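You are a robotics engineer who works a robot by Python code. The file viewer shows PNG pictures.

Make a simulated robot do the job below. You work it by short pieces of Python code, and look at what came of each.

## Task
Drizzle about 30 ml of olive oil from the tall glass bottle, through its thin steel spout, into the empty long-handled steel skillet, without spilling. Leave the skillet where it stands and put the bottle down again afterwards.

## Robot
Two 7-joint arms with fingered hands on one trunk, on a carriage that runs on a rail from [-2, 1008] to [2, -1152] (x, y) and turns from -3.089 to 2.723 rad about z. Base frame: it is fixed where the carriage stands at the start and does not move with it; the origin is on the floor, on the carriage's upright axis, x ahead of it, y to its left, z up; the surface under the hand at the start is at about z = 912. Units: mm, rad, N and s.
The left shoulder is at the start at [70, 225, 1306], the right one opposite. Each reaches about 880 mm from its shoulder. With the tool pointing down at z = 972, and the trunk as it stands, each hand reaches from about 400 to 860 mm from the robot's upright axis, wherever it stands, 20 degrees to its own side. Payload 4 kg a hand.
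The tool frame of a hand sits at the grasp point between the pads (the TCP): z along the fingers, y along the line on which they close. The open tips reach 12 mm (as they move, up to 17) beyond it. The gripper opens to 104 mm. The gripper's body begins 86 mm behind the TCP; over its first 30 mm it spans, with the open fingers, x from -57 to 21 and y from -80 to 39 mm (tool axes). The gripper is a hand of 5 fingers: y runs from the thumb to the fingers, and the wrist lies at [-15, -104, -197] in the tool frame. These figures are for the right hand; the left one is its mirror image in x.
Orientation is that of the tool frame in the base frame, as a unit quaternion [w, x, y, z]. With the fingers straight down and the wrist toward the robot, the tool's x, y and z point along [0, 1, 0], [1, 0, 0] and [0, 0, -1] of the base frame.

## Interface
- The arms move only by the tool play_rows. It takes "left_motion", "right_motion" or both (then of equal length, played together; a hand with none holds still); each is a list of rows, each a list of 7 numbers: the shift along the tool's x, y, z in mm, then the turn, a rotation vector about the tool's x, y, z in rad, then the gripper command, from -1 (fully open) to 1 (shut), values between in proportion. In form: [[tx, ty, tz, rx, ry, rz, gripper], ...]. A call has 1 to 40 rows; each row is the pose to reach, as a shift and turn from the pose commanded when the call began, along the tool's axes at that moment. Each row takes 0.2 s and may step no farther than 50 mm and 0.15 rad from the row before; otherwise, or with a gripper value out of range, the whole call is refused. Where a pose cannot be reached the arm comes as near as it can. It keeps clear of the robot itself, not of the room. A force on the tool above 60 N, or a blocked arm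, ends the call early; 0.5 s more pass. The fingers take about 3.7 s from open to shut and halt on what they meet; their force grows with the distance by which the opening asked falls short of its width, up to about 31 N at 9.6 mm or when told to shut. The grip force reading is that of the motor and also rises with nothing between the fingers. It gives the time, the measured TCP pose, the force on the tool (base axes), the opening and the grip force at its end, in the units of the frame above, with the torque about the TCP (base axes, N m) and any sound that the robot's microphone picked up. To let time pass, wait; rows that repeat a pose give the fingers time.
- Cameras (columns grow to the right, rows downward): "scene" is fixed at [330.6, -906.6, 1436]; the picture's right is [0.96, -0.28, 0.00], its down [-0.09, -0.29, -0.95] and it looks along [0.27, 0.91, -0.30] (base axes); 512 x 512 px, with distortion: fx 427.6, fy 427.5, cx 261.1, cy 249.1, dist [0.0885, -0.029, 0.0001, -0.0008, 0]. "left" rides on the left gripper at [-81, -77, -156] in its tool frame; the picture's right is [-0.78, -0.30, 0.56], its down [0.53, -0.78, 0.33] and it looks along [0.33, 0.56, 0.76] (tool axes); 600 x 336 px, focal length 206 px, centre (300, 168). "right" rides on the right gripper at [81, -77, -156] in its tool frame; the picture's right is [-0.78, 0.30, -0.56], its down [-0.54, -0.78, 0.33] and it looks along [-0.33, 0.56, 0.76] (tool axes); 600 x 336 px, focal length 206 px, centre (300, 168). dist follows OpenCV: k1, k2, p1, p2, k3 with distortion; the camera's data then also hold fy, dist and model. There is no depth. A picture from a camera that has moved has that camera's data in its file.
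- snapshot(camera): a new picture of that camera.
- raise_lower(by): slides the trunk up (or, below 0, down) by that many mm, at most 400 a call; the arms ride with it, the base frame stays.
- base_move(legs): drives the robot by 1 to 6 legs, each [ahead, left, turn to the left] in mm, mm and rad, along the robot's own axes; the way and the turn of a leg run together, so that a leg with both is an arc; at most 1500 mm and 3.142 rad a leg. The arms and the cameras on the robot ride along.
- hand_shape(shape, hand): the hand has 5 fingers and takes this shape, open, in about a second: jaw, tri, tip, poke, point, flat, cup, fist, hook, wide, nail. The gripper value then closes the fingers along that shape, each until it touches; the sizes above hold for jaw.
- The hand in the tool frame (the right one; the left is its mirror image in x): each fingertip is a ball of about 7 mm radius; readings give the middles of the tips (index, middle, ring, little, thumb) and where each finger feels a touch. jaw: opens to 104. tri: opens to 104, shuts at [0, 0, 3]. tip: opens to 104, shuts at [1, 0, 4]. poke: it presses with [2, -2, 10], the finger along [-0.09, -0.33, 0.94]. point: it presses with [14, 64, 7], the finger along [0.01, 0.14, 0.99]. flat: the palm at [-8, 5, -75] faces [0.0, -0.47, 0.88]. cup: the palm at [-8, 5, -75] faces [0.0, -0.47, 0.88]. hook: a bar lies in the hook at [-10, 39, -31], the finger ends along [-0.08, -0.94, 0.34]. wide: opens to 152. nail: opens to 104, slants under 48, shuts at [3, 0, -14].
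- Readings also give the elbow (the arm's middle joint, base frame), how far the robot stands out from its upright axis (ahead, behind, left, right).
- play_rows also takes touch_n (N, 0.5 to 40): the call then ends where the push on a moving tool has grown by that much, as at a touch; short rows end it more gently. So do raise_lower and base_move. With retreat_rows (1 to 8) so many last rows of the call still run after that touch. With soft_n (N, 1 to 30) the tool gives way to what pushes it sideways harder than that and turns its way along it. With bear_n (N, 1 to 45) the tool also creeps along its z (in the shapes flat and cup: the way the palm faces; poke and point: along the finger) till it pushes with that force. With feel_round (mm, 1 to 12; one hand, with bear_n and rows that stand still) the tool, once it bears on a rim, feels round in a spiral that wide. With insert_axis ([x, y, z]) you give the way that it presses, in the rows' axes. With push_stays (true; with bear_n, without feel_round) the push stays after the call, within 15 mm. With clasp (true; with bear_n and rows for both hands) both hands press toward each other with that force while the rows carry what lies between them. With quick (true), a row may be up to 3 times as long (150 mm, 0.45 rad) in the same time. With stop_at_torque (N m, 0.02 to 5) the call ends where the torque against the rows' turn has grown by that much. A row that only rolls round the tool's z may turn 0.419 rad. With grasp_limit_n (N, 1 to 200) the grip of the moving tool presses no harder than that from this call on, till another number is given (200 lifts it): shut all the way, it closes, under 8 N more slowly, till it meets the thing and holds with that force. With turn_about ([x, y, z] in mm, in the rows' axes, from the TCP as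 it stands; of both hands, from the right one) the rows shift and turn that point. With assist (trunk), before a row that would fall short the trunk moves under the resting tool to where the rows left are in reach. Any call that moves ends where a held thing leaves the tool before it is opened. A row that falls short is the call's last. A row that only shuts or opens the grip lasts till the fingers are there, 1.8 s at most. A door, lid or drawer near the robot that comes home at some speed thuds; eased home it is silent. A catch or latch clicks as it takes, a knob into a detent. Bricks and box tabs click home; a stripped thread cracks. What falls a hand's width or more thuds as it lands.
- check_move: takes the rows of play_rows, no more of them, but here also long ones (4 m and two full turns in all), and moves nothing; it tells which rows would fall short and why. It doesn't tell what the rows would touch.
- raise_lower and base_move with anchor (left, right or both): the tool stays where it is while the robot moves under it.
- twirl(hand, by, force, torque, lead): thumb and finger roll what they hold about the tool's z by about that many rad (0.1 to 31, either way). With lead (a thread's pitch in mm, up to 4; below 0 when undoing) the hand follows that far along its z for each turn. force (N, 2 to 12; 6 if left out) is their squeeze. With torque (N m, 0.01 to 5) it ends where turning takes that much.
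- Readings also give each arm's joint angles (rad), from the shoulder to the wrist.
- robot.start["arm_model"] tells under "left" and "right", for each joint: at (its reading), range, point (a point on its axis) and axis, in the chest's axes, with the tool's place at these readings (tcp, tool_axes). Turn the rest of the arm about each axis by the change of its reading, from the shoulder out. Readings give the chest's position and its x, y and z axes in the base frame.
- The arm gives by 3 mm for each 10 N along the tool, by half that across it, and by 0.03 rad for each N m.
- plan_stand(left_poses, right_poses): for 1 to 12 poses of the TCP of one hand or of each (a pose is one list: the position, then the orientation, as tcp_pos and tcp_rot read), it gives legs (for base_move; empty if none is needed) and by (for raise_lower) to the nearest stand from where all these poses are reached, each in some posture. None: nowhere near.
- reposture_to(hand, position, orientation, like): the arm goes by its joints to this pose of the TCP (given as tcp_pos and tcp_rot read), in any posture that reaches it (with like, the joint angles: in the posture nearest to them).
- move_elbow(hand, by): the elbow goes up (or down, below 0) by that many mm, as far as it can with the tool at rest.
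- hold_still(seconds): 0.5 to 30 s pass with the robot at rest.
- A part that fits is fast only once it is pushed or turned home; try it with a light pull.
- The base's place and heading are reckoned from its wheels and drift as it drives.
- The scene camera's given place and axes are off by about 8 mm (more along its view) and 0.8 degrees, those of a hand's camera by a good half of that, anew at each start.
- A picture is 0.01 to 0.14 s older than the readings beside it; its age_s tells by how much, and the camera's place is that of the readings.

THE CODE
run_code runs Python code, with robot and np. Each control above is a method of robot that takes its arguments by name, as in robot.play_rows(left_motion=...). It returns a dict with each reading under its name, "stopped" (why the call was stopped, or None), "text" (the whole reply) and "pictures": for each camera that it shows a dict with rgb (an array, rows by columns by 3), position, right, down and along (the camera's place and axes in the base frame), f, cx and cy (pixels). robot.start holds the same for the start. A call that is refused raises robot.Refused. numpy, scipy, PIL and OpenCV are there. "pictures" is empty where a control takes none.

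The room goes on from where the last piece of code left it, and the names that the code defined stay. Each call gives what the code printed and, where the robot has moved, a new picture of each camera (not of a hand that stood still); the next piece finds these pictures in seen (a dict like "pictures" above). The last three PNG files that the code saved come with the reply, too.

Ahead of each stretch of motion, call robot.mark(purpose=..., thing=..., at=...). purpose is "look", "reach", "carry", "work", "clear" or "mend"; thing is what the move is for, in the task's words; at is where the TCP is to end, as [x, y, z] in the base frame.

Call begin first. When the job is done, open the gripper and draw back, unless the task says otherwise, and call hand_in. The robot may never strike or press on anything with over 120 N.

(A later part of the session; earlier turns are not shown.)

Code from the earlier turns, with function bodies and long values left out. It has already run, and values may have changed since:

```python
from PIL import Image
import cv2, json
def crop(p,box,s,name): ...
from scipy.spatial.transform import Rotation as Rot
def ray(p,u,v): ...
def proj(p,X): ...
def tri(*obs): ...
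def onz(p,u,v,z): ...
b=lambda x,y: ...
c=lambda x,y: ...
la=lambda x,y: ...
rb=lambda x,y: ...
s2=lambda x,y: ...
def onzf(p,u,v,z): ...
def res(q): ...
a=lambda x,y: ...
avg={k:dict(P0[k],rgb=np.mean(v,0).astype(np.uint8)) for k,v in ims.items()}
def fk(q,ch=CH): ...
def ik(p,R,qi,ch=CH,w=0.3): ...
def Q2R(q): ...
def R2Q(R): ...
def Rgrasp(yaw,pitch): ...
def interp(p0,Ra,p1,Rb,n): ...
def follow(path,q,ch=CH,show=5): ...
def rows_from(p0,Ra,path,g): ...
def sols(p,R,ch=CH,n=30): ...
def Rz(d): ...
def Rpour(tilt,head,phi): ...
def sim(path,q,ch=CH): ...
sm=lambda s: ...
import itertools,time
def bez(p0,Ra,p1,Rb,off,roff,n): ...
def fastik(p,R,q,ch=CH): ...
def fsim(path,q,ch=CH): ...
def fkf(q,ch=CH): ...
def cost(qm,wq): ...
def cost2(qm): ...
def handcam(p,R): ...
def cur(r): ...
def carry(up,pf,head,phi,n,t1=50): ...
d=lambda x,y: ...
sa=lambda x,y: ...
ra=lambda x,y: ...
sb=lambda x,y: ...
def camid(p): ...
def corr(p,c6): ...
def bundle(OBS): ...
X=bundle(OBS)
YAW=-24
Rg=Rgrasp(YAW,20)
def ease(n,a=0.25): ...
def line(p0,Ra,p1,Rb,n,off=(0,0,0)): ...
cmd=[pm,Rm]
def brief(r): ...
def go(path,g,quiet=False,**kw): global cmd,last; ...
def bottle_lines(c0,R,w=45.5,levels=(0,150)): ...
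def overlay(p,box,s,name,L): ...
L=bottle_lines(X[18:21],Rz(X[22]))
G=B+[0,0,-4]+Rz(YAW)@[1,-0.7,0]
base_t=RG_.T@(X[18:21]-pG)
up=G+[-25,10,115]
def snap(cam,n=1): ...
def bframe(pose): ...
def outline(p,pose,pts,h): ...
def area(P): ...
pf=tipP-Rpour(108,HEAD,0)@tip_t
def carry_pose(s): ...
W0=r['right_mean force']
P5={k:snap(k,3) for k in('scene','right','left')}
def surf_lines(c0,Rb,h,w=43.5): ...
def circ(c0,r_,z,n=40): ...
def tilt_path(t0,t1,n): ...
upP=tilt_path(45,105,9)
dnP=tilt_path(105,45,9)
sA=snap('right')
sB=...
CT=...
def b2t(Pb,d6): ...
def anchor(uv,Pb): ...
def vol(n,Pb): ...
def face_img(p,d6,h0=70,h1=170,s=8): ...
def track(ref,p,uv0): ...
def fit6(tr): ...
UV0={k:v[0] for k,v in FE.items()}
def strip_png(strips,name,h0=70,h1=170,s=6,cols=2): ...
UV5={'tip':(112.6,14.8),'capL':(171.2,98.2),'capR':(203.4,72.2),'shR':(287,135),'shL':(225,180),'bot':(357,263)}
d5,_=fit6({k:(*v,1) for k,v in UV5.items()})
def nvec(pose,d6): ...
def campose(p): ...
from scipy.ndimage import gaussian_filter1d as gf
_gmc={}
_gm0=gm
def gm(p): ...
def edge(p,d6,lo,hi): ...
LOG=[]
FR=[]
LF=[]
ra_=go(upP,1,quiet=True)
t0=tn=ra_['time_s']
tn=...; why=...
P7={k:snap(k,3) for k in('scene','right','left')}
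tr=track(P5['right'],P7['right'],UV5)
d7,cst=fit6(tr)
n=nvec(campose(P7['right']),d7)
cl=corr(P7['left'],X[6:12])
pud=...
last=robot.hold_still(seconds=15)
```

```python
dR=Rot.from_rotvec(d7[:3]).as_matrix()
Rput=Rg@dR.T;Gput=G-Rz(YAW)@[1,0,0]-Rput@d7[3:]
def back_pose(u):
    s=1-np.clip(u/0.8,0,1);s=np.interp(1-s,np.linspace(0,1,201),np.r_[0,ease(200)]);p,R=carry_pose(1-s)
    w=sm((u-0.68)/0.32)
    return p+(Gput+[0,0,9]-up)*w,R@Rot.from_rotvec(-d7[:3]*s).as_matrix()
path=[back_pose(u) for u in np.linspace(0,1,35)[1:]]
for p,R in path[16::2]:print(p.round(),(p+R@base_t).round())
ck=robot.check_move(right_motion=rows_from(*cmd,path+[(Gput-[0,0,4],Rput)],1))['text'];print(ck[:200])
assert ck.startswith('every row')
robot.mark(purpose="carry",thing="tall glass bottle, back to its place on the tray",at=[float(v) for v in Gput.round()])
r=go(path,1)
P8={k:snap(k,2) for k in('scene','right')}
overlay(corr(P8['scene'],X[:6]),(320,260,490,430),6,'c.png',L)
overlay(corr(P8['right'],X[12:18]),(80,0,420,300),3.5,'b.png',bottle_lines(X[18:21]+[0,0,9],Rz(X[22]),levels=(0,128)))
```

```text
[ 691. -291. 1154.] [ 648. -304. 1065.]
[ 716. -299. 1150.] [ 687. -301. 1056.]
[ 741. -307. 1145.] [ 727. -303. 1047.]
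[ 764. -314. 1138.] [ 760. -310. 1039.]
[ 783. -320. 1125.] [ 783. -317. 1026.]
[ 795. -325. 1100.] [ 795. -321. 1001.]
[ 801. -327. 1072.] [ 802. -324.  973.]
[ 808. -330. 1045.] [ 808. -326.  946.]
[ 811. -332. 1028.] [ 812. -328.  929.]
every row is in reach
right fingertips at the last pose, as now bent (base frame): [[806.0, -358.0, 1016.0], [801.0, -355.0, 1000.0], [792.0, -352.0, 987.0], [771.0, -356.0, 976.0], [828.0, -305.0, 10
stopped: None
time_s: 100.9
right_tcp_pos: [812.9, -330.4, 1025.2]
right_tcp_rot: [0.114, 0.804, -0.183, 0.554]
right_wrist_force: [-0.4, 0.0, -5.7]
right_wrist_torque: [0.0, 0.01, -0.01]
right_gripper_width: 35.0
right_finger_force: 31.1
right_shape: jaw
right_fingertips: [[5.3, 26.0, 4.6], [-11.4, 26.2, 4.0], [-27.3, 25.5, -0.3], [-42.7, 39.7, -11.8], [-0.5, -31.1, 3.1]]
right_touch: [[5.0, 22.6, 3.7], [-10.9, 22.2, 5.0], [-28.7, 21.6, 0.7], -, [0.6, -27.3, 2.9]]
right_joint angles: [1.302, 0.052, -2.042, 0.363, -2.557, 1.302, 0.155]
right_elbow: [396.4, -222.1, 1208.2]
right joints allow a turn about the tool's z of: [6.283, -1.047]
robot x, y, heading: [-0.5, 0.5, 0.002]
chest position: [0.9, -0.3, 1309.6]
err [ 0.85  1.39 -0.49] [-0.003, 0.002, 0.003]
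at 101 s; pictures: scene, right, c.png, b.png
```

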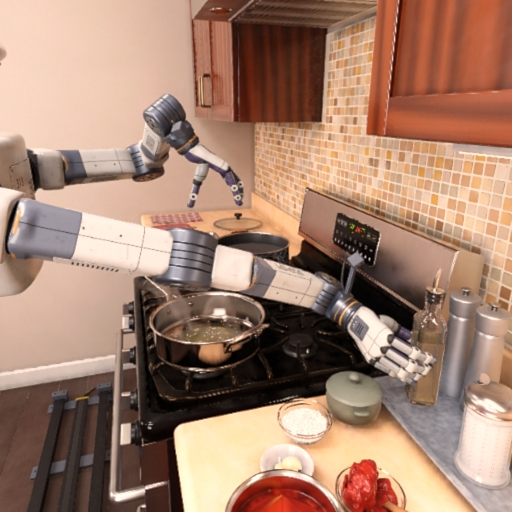

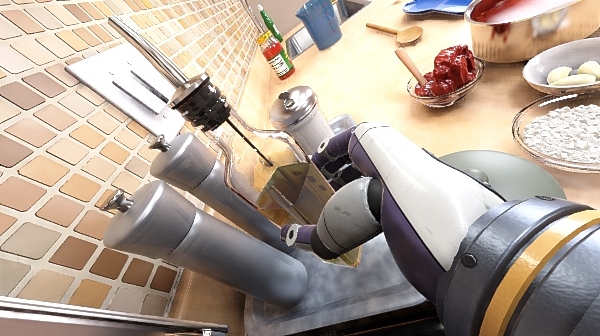

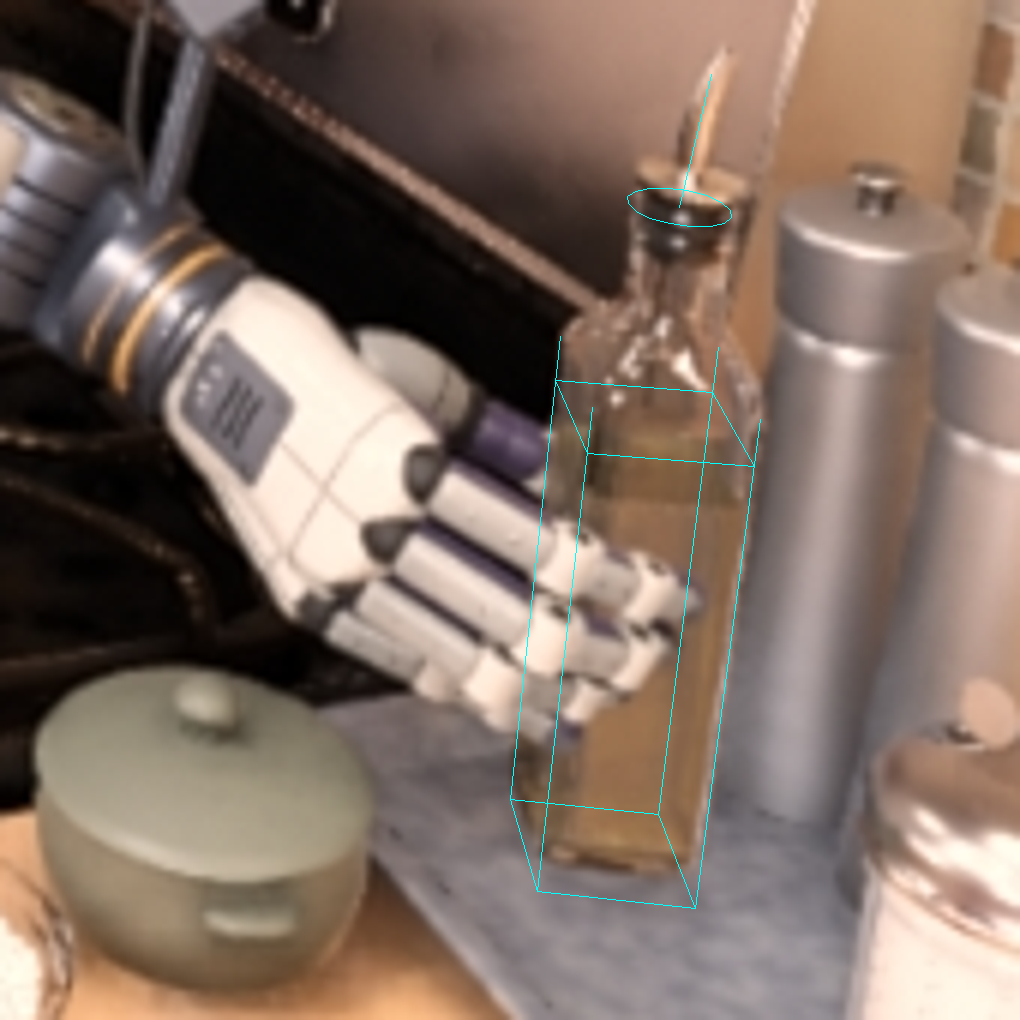

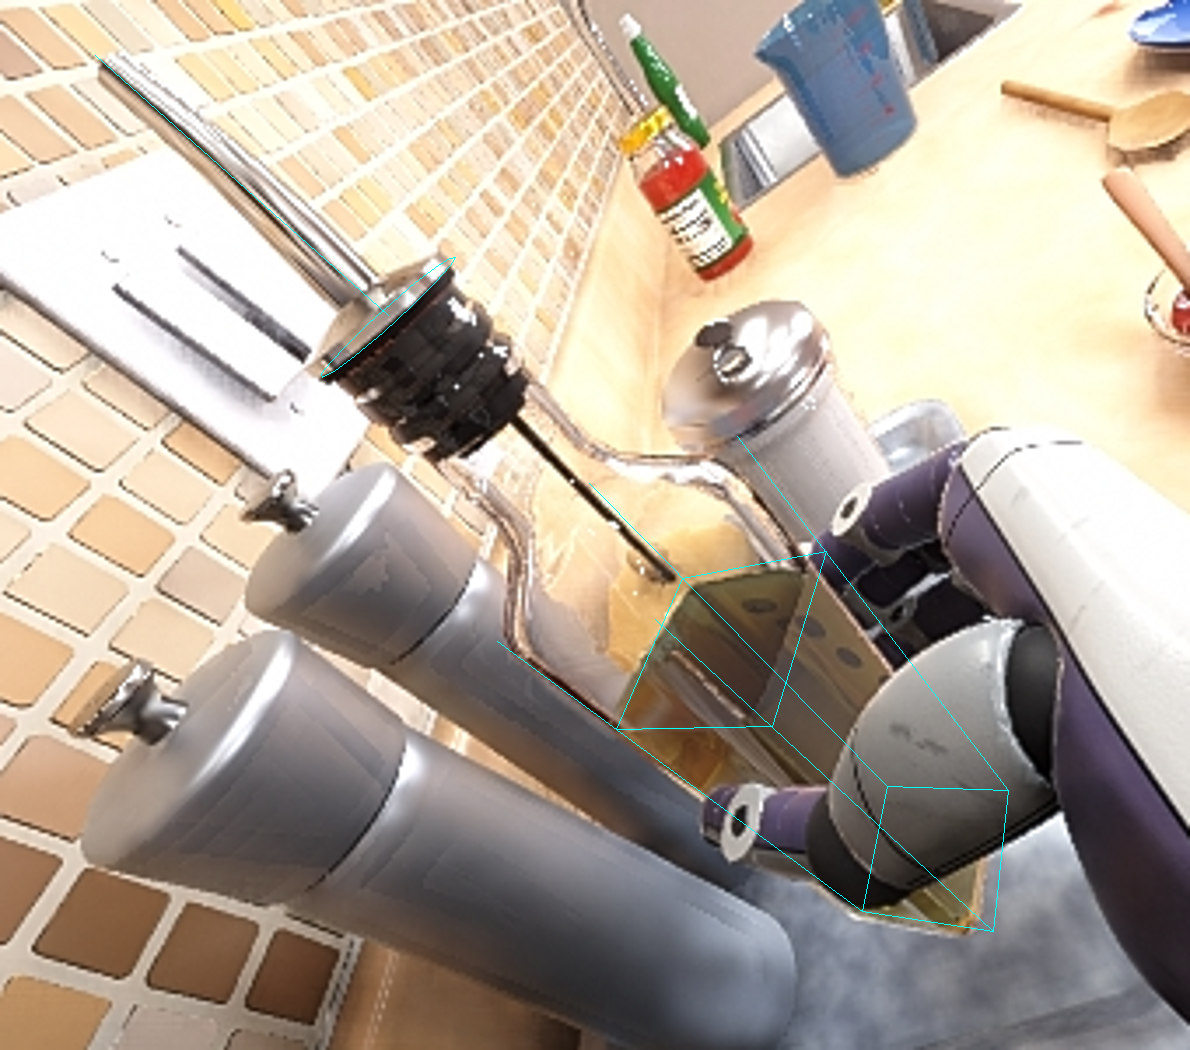

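```python
robot.mark(purpose="carry",thing="tall glass bottle, set down on the tray",at=[float(v) for v in Gput.round()])
path=[(Gput+[0,0,z],Rput) for z in (6.5,4,2,0.5,-1,-2)]
r=go(path,1,touch_n=5)
```

```text
stopped: None
time_s: 102.4
right_tcp_pos: [811.2, -331.9, 1016.9]
right_tcp_rot: [0.115, 0.803, -0.184, 0.556]
right_wrist_force: [0.8, -0.6, -2.7]
right_wrist_torque: [-0.05, 0.02, 0.02]
right_gripper_width: 35.0
right_finger_force: 31.4
right_shape: jaw
right_fingertips: [[6.0, 25.9, 4.2], [-11.4, 26.2, 4.0], [-27.3, 25.5, -0.3], [-42.7, 39.7, -11.8], [-0.5, -31.1, 3.1]]
right_touch: [[6.6, 22.0, 4.1], [-11.6, 21.6, 4.1], [-28.0, 22.2, 0.6], -, [0.4, -26.7, 2.7]]
right_joint angles: [1.276, 0.021, -2.061, 0.286, -2.539, 1.265, 0.147]
right_elbow: [391.3, -214.4, 1198.8]
right joints allow a turn about the tool's z of: [6.283, -1.047]
robot x, y, heading: [-0.5, 0.5, 0.002]
chest position: [-0.0, 0.1, 1306.2]
err [-0.85 -0.11  2.21] [-0.005, -0.003, -0.0]
at 102 s; pictures: scene, right
```

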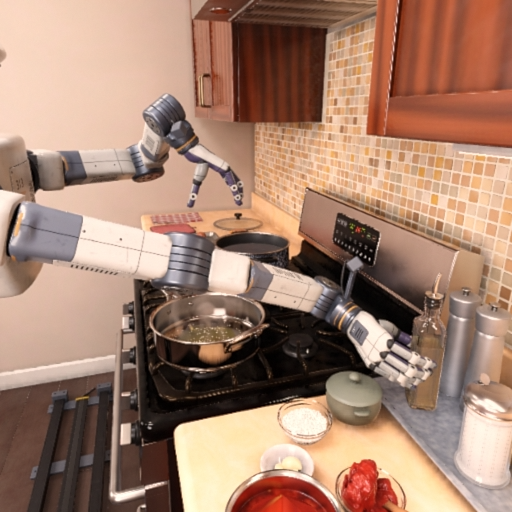

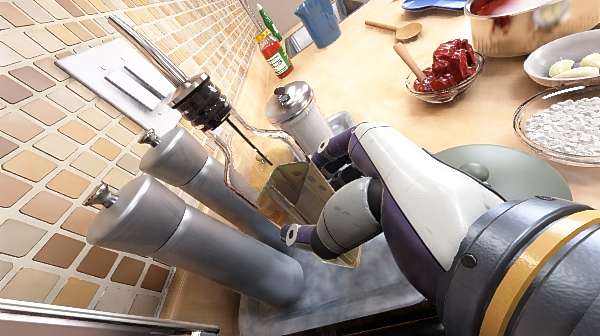

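```python
pend=np.array([620,-290,1175.]);Rend=Rgrasp(-10,38)
robot.mark(purpose="clear",thing="tall glass bottle",at=[float(v) for v in pend])
p0_=cmd[0]-[0,0,0.7]
r=go([(p0_,Rput)]*3,[1,-0.7,-0.7],quiet=True)
print(r['right_gripper_width'],r.get('right_touch'),r['right_wrist_force'],r['right_fingertips'])
assert r['right_gripper_width']>72
c1=p0_-Rg[:,2]*130;rv=Rot.from_matrix(Rput.T@Rend).as_rotvec()
path=[((1-s)**2*p0_+2*s*(1-s)*c1+s*s*pend,Rput@Rot.from_rotvec(rv*sm((s-0.25)/0.75)).as_matrix()) for s in ease(13)]
r=go(path,list(np.linspace(-0.7,-1,6))+[-1]*7)
P9={k:snap(k,3) for k in('scene','right','left')}
def pair(a_,b_,box,s,name):
    I=[Image.fromarray(p['rgb']).crop(box) for p in(a_,b_)];I=[i.resize((int(i.width*s),int(i.height*s)),Image.BICUBIC) for i in I]
    Image.fromarray(np.hstack([np.array(i) for i in I])).save(name)
pair(avg['scene'],P9['scene'],(120,250,512,512),2,'a.png')
pair(avg['scene'],P9['scene'],(385,265,470,420),7,'b.png')
pair(avg['left'],P9['left'],(330,0,600,336),2.8,'c.png')
```

```text
90.4 None [-0.5, -0.1, 0.0] [[6.5, 50.7, 4.7], [-10.6, 53.0, 4.3], [-28.5, 52.6, 0.2], [-42.0, 51.6, -16.2], [-0.5, -52.1, 3.3]]
stopped: None
time_s: 107.5
right_tcp_pos: [619.8, -289.6, 1175.3]
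right_tcp_rot: [0.038, 0.896, -0.077, 0.436]
right_wrist_force: [0.2, -0.4, -0.2]
right_wrist_torque: [0.01, -0.02, 0.0]
right_gripper_width: 97.1
right_finger_force: 0.1
right_shape: jaw
right_fingertips: [[5.1, 58.1, 2.9], [-10.7, 59.4, 4.4], [-28.0, 59.3, 0.9], [-43.0, 55.6, -17.8], [-1.0, -59.6, 2.0]]
right_joint angles: [1.857, 0.702, -1.997, 1.918, -2.346, 1.843, 0.087]
right_elbow: [332.5, -428.1, 1372.7]
right joints allow a turn about the tool's z of: [3.491, -0.873]
robot x, y, heading: [-0.5, 0.5, 0.002]
chest position: [-0.5, 0.3, 1306.1]
err [-0.2  0.4  0.3] [-0.001, 0.002, 0.003]
at 110 s; pictures: scene, right, a.png, b.png, c.png
```

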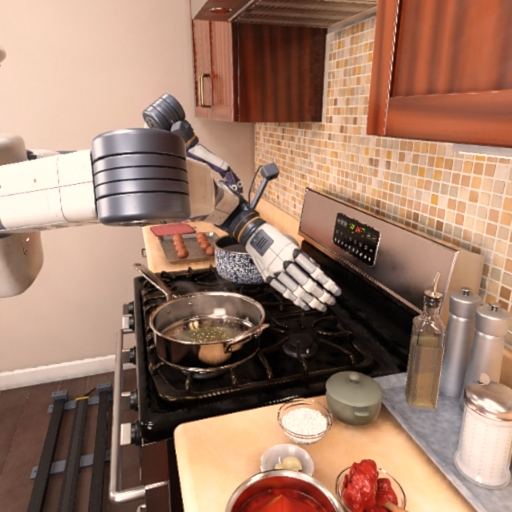

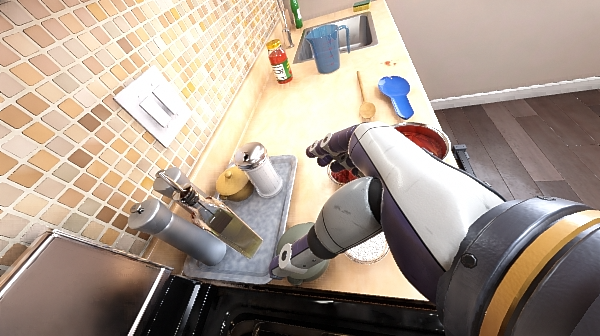

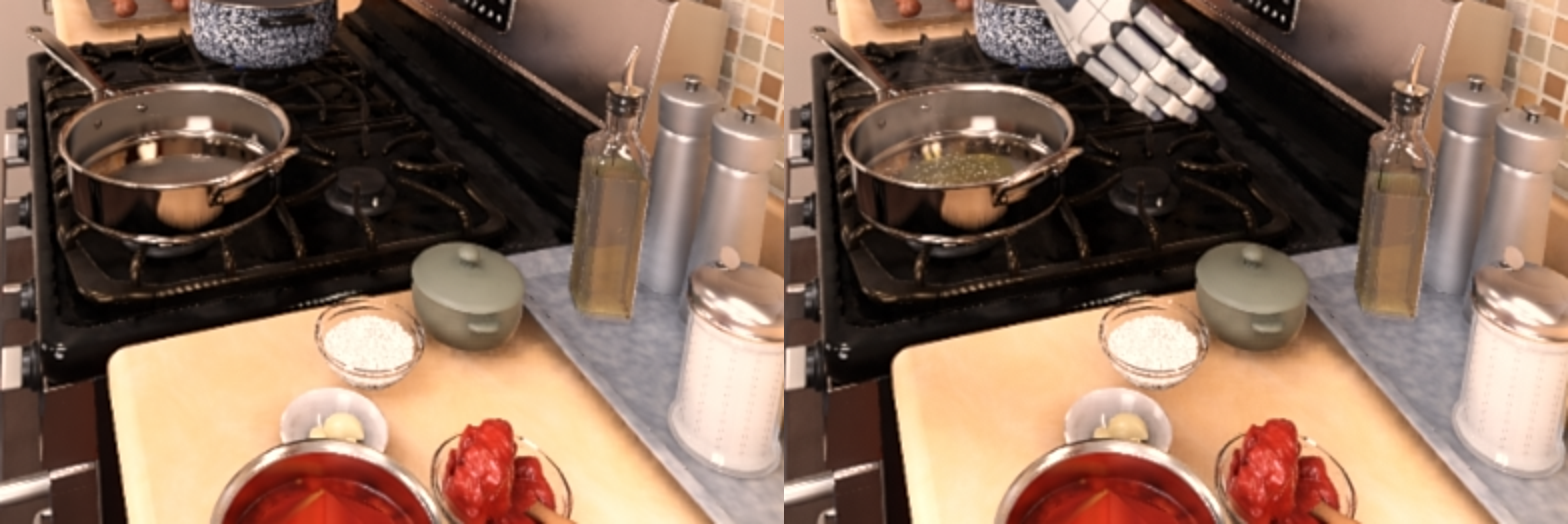

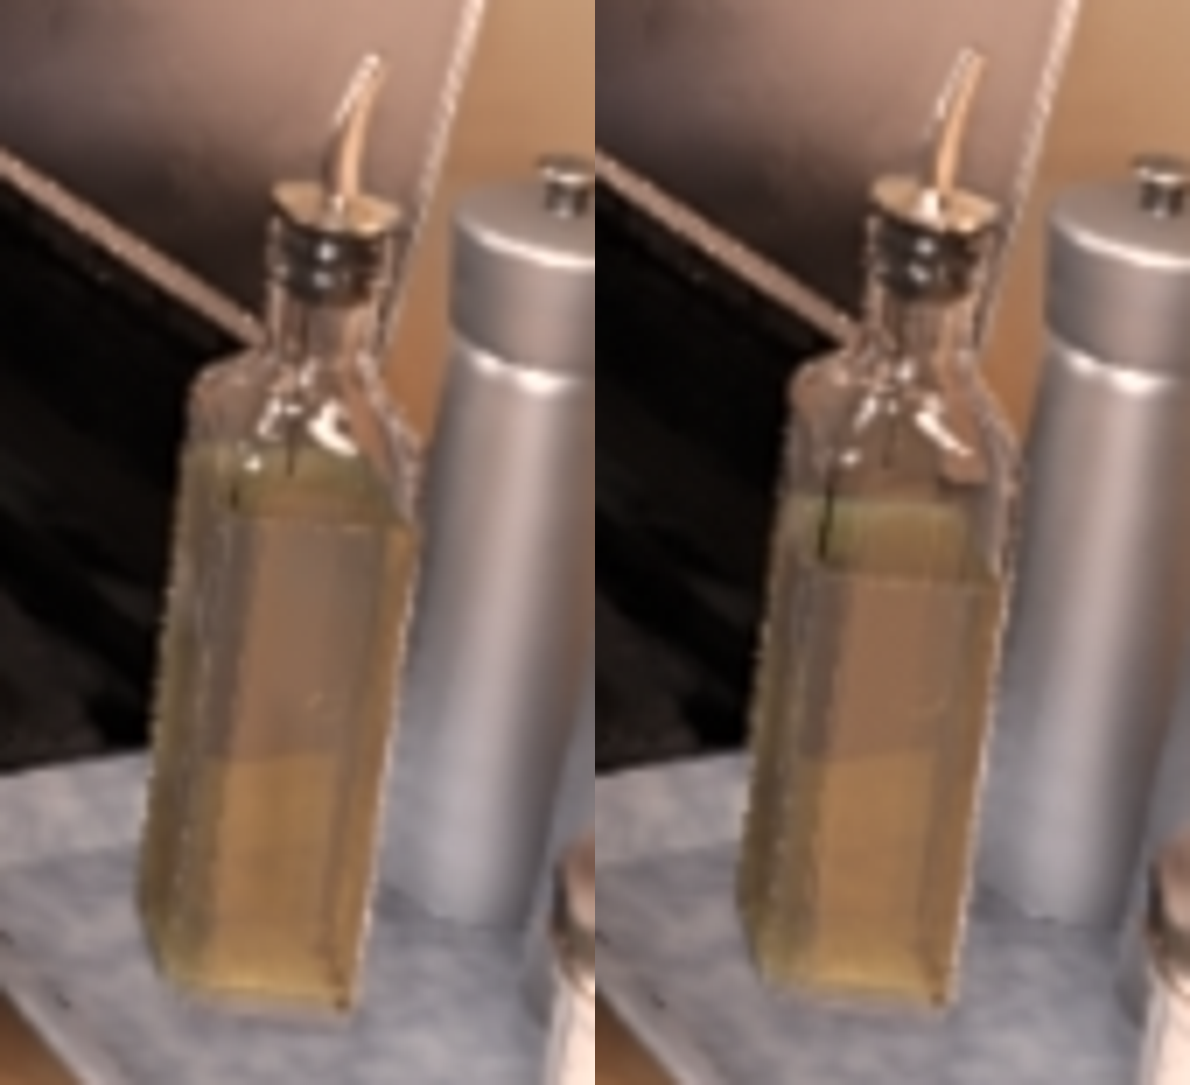

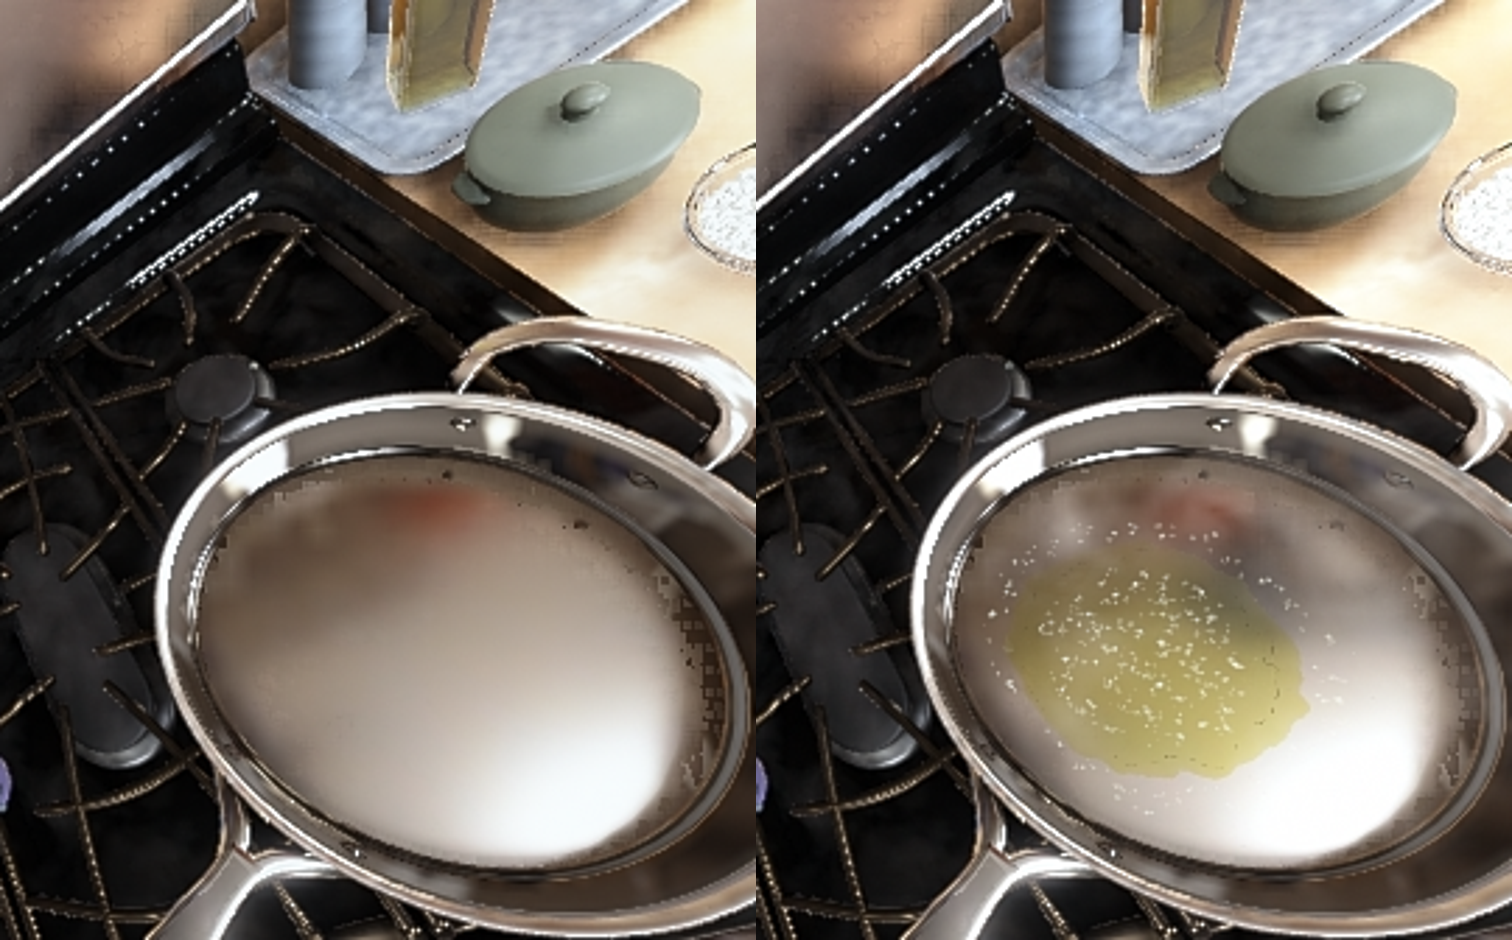

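Request:
hand_in()

```text
Handed in.
```

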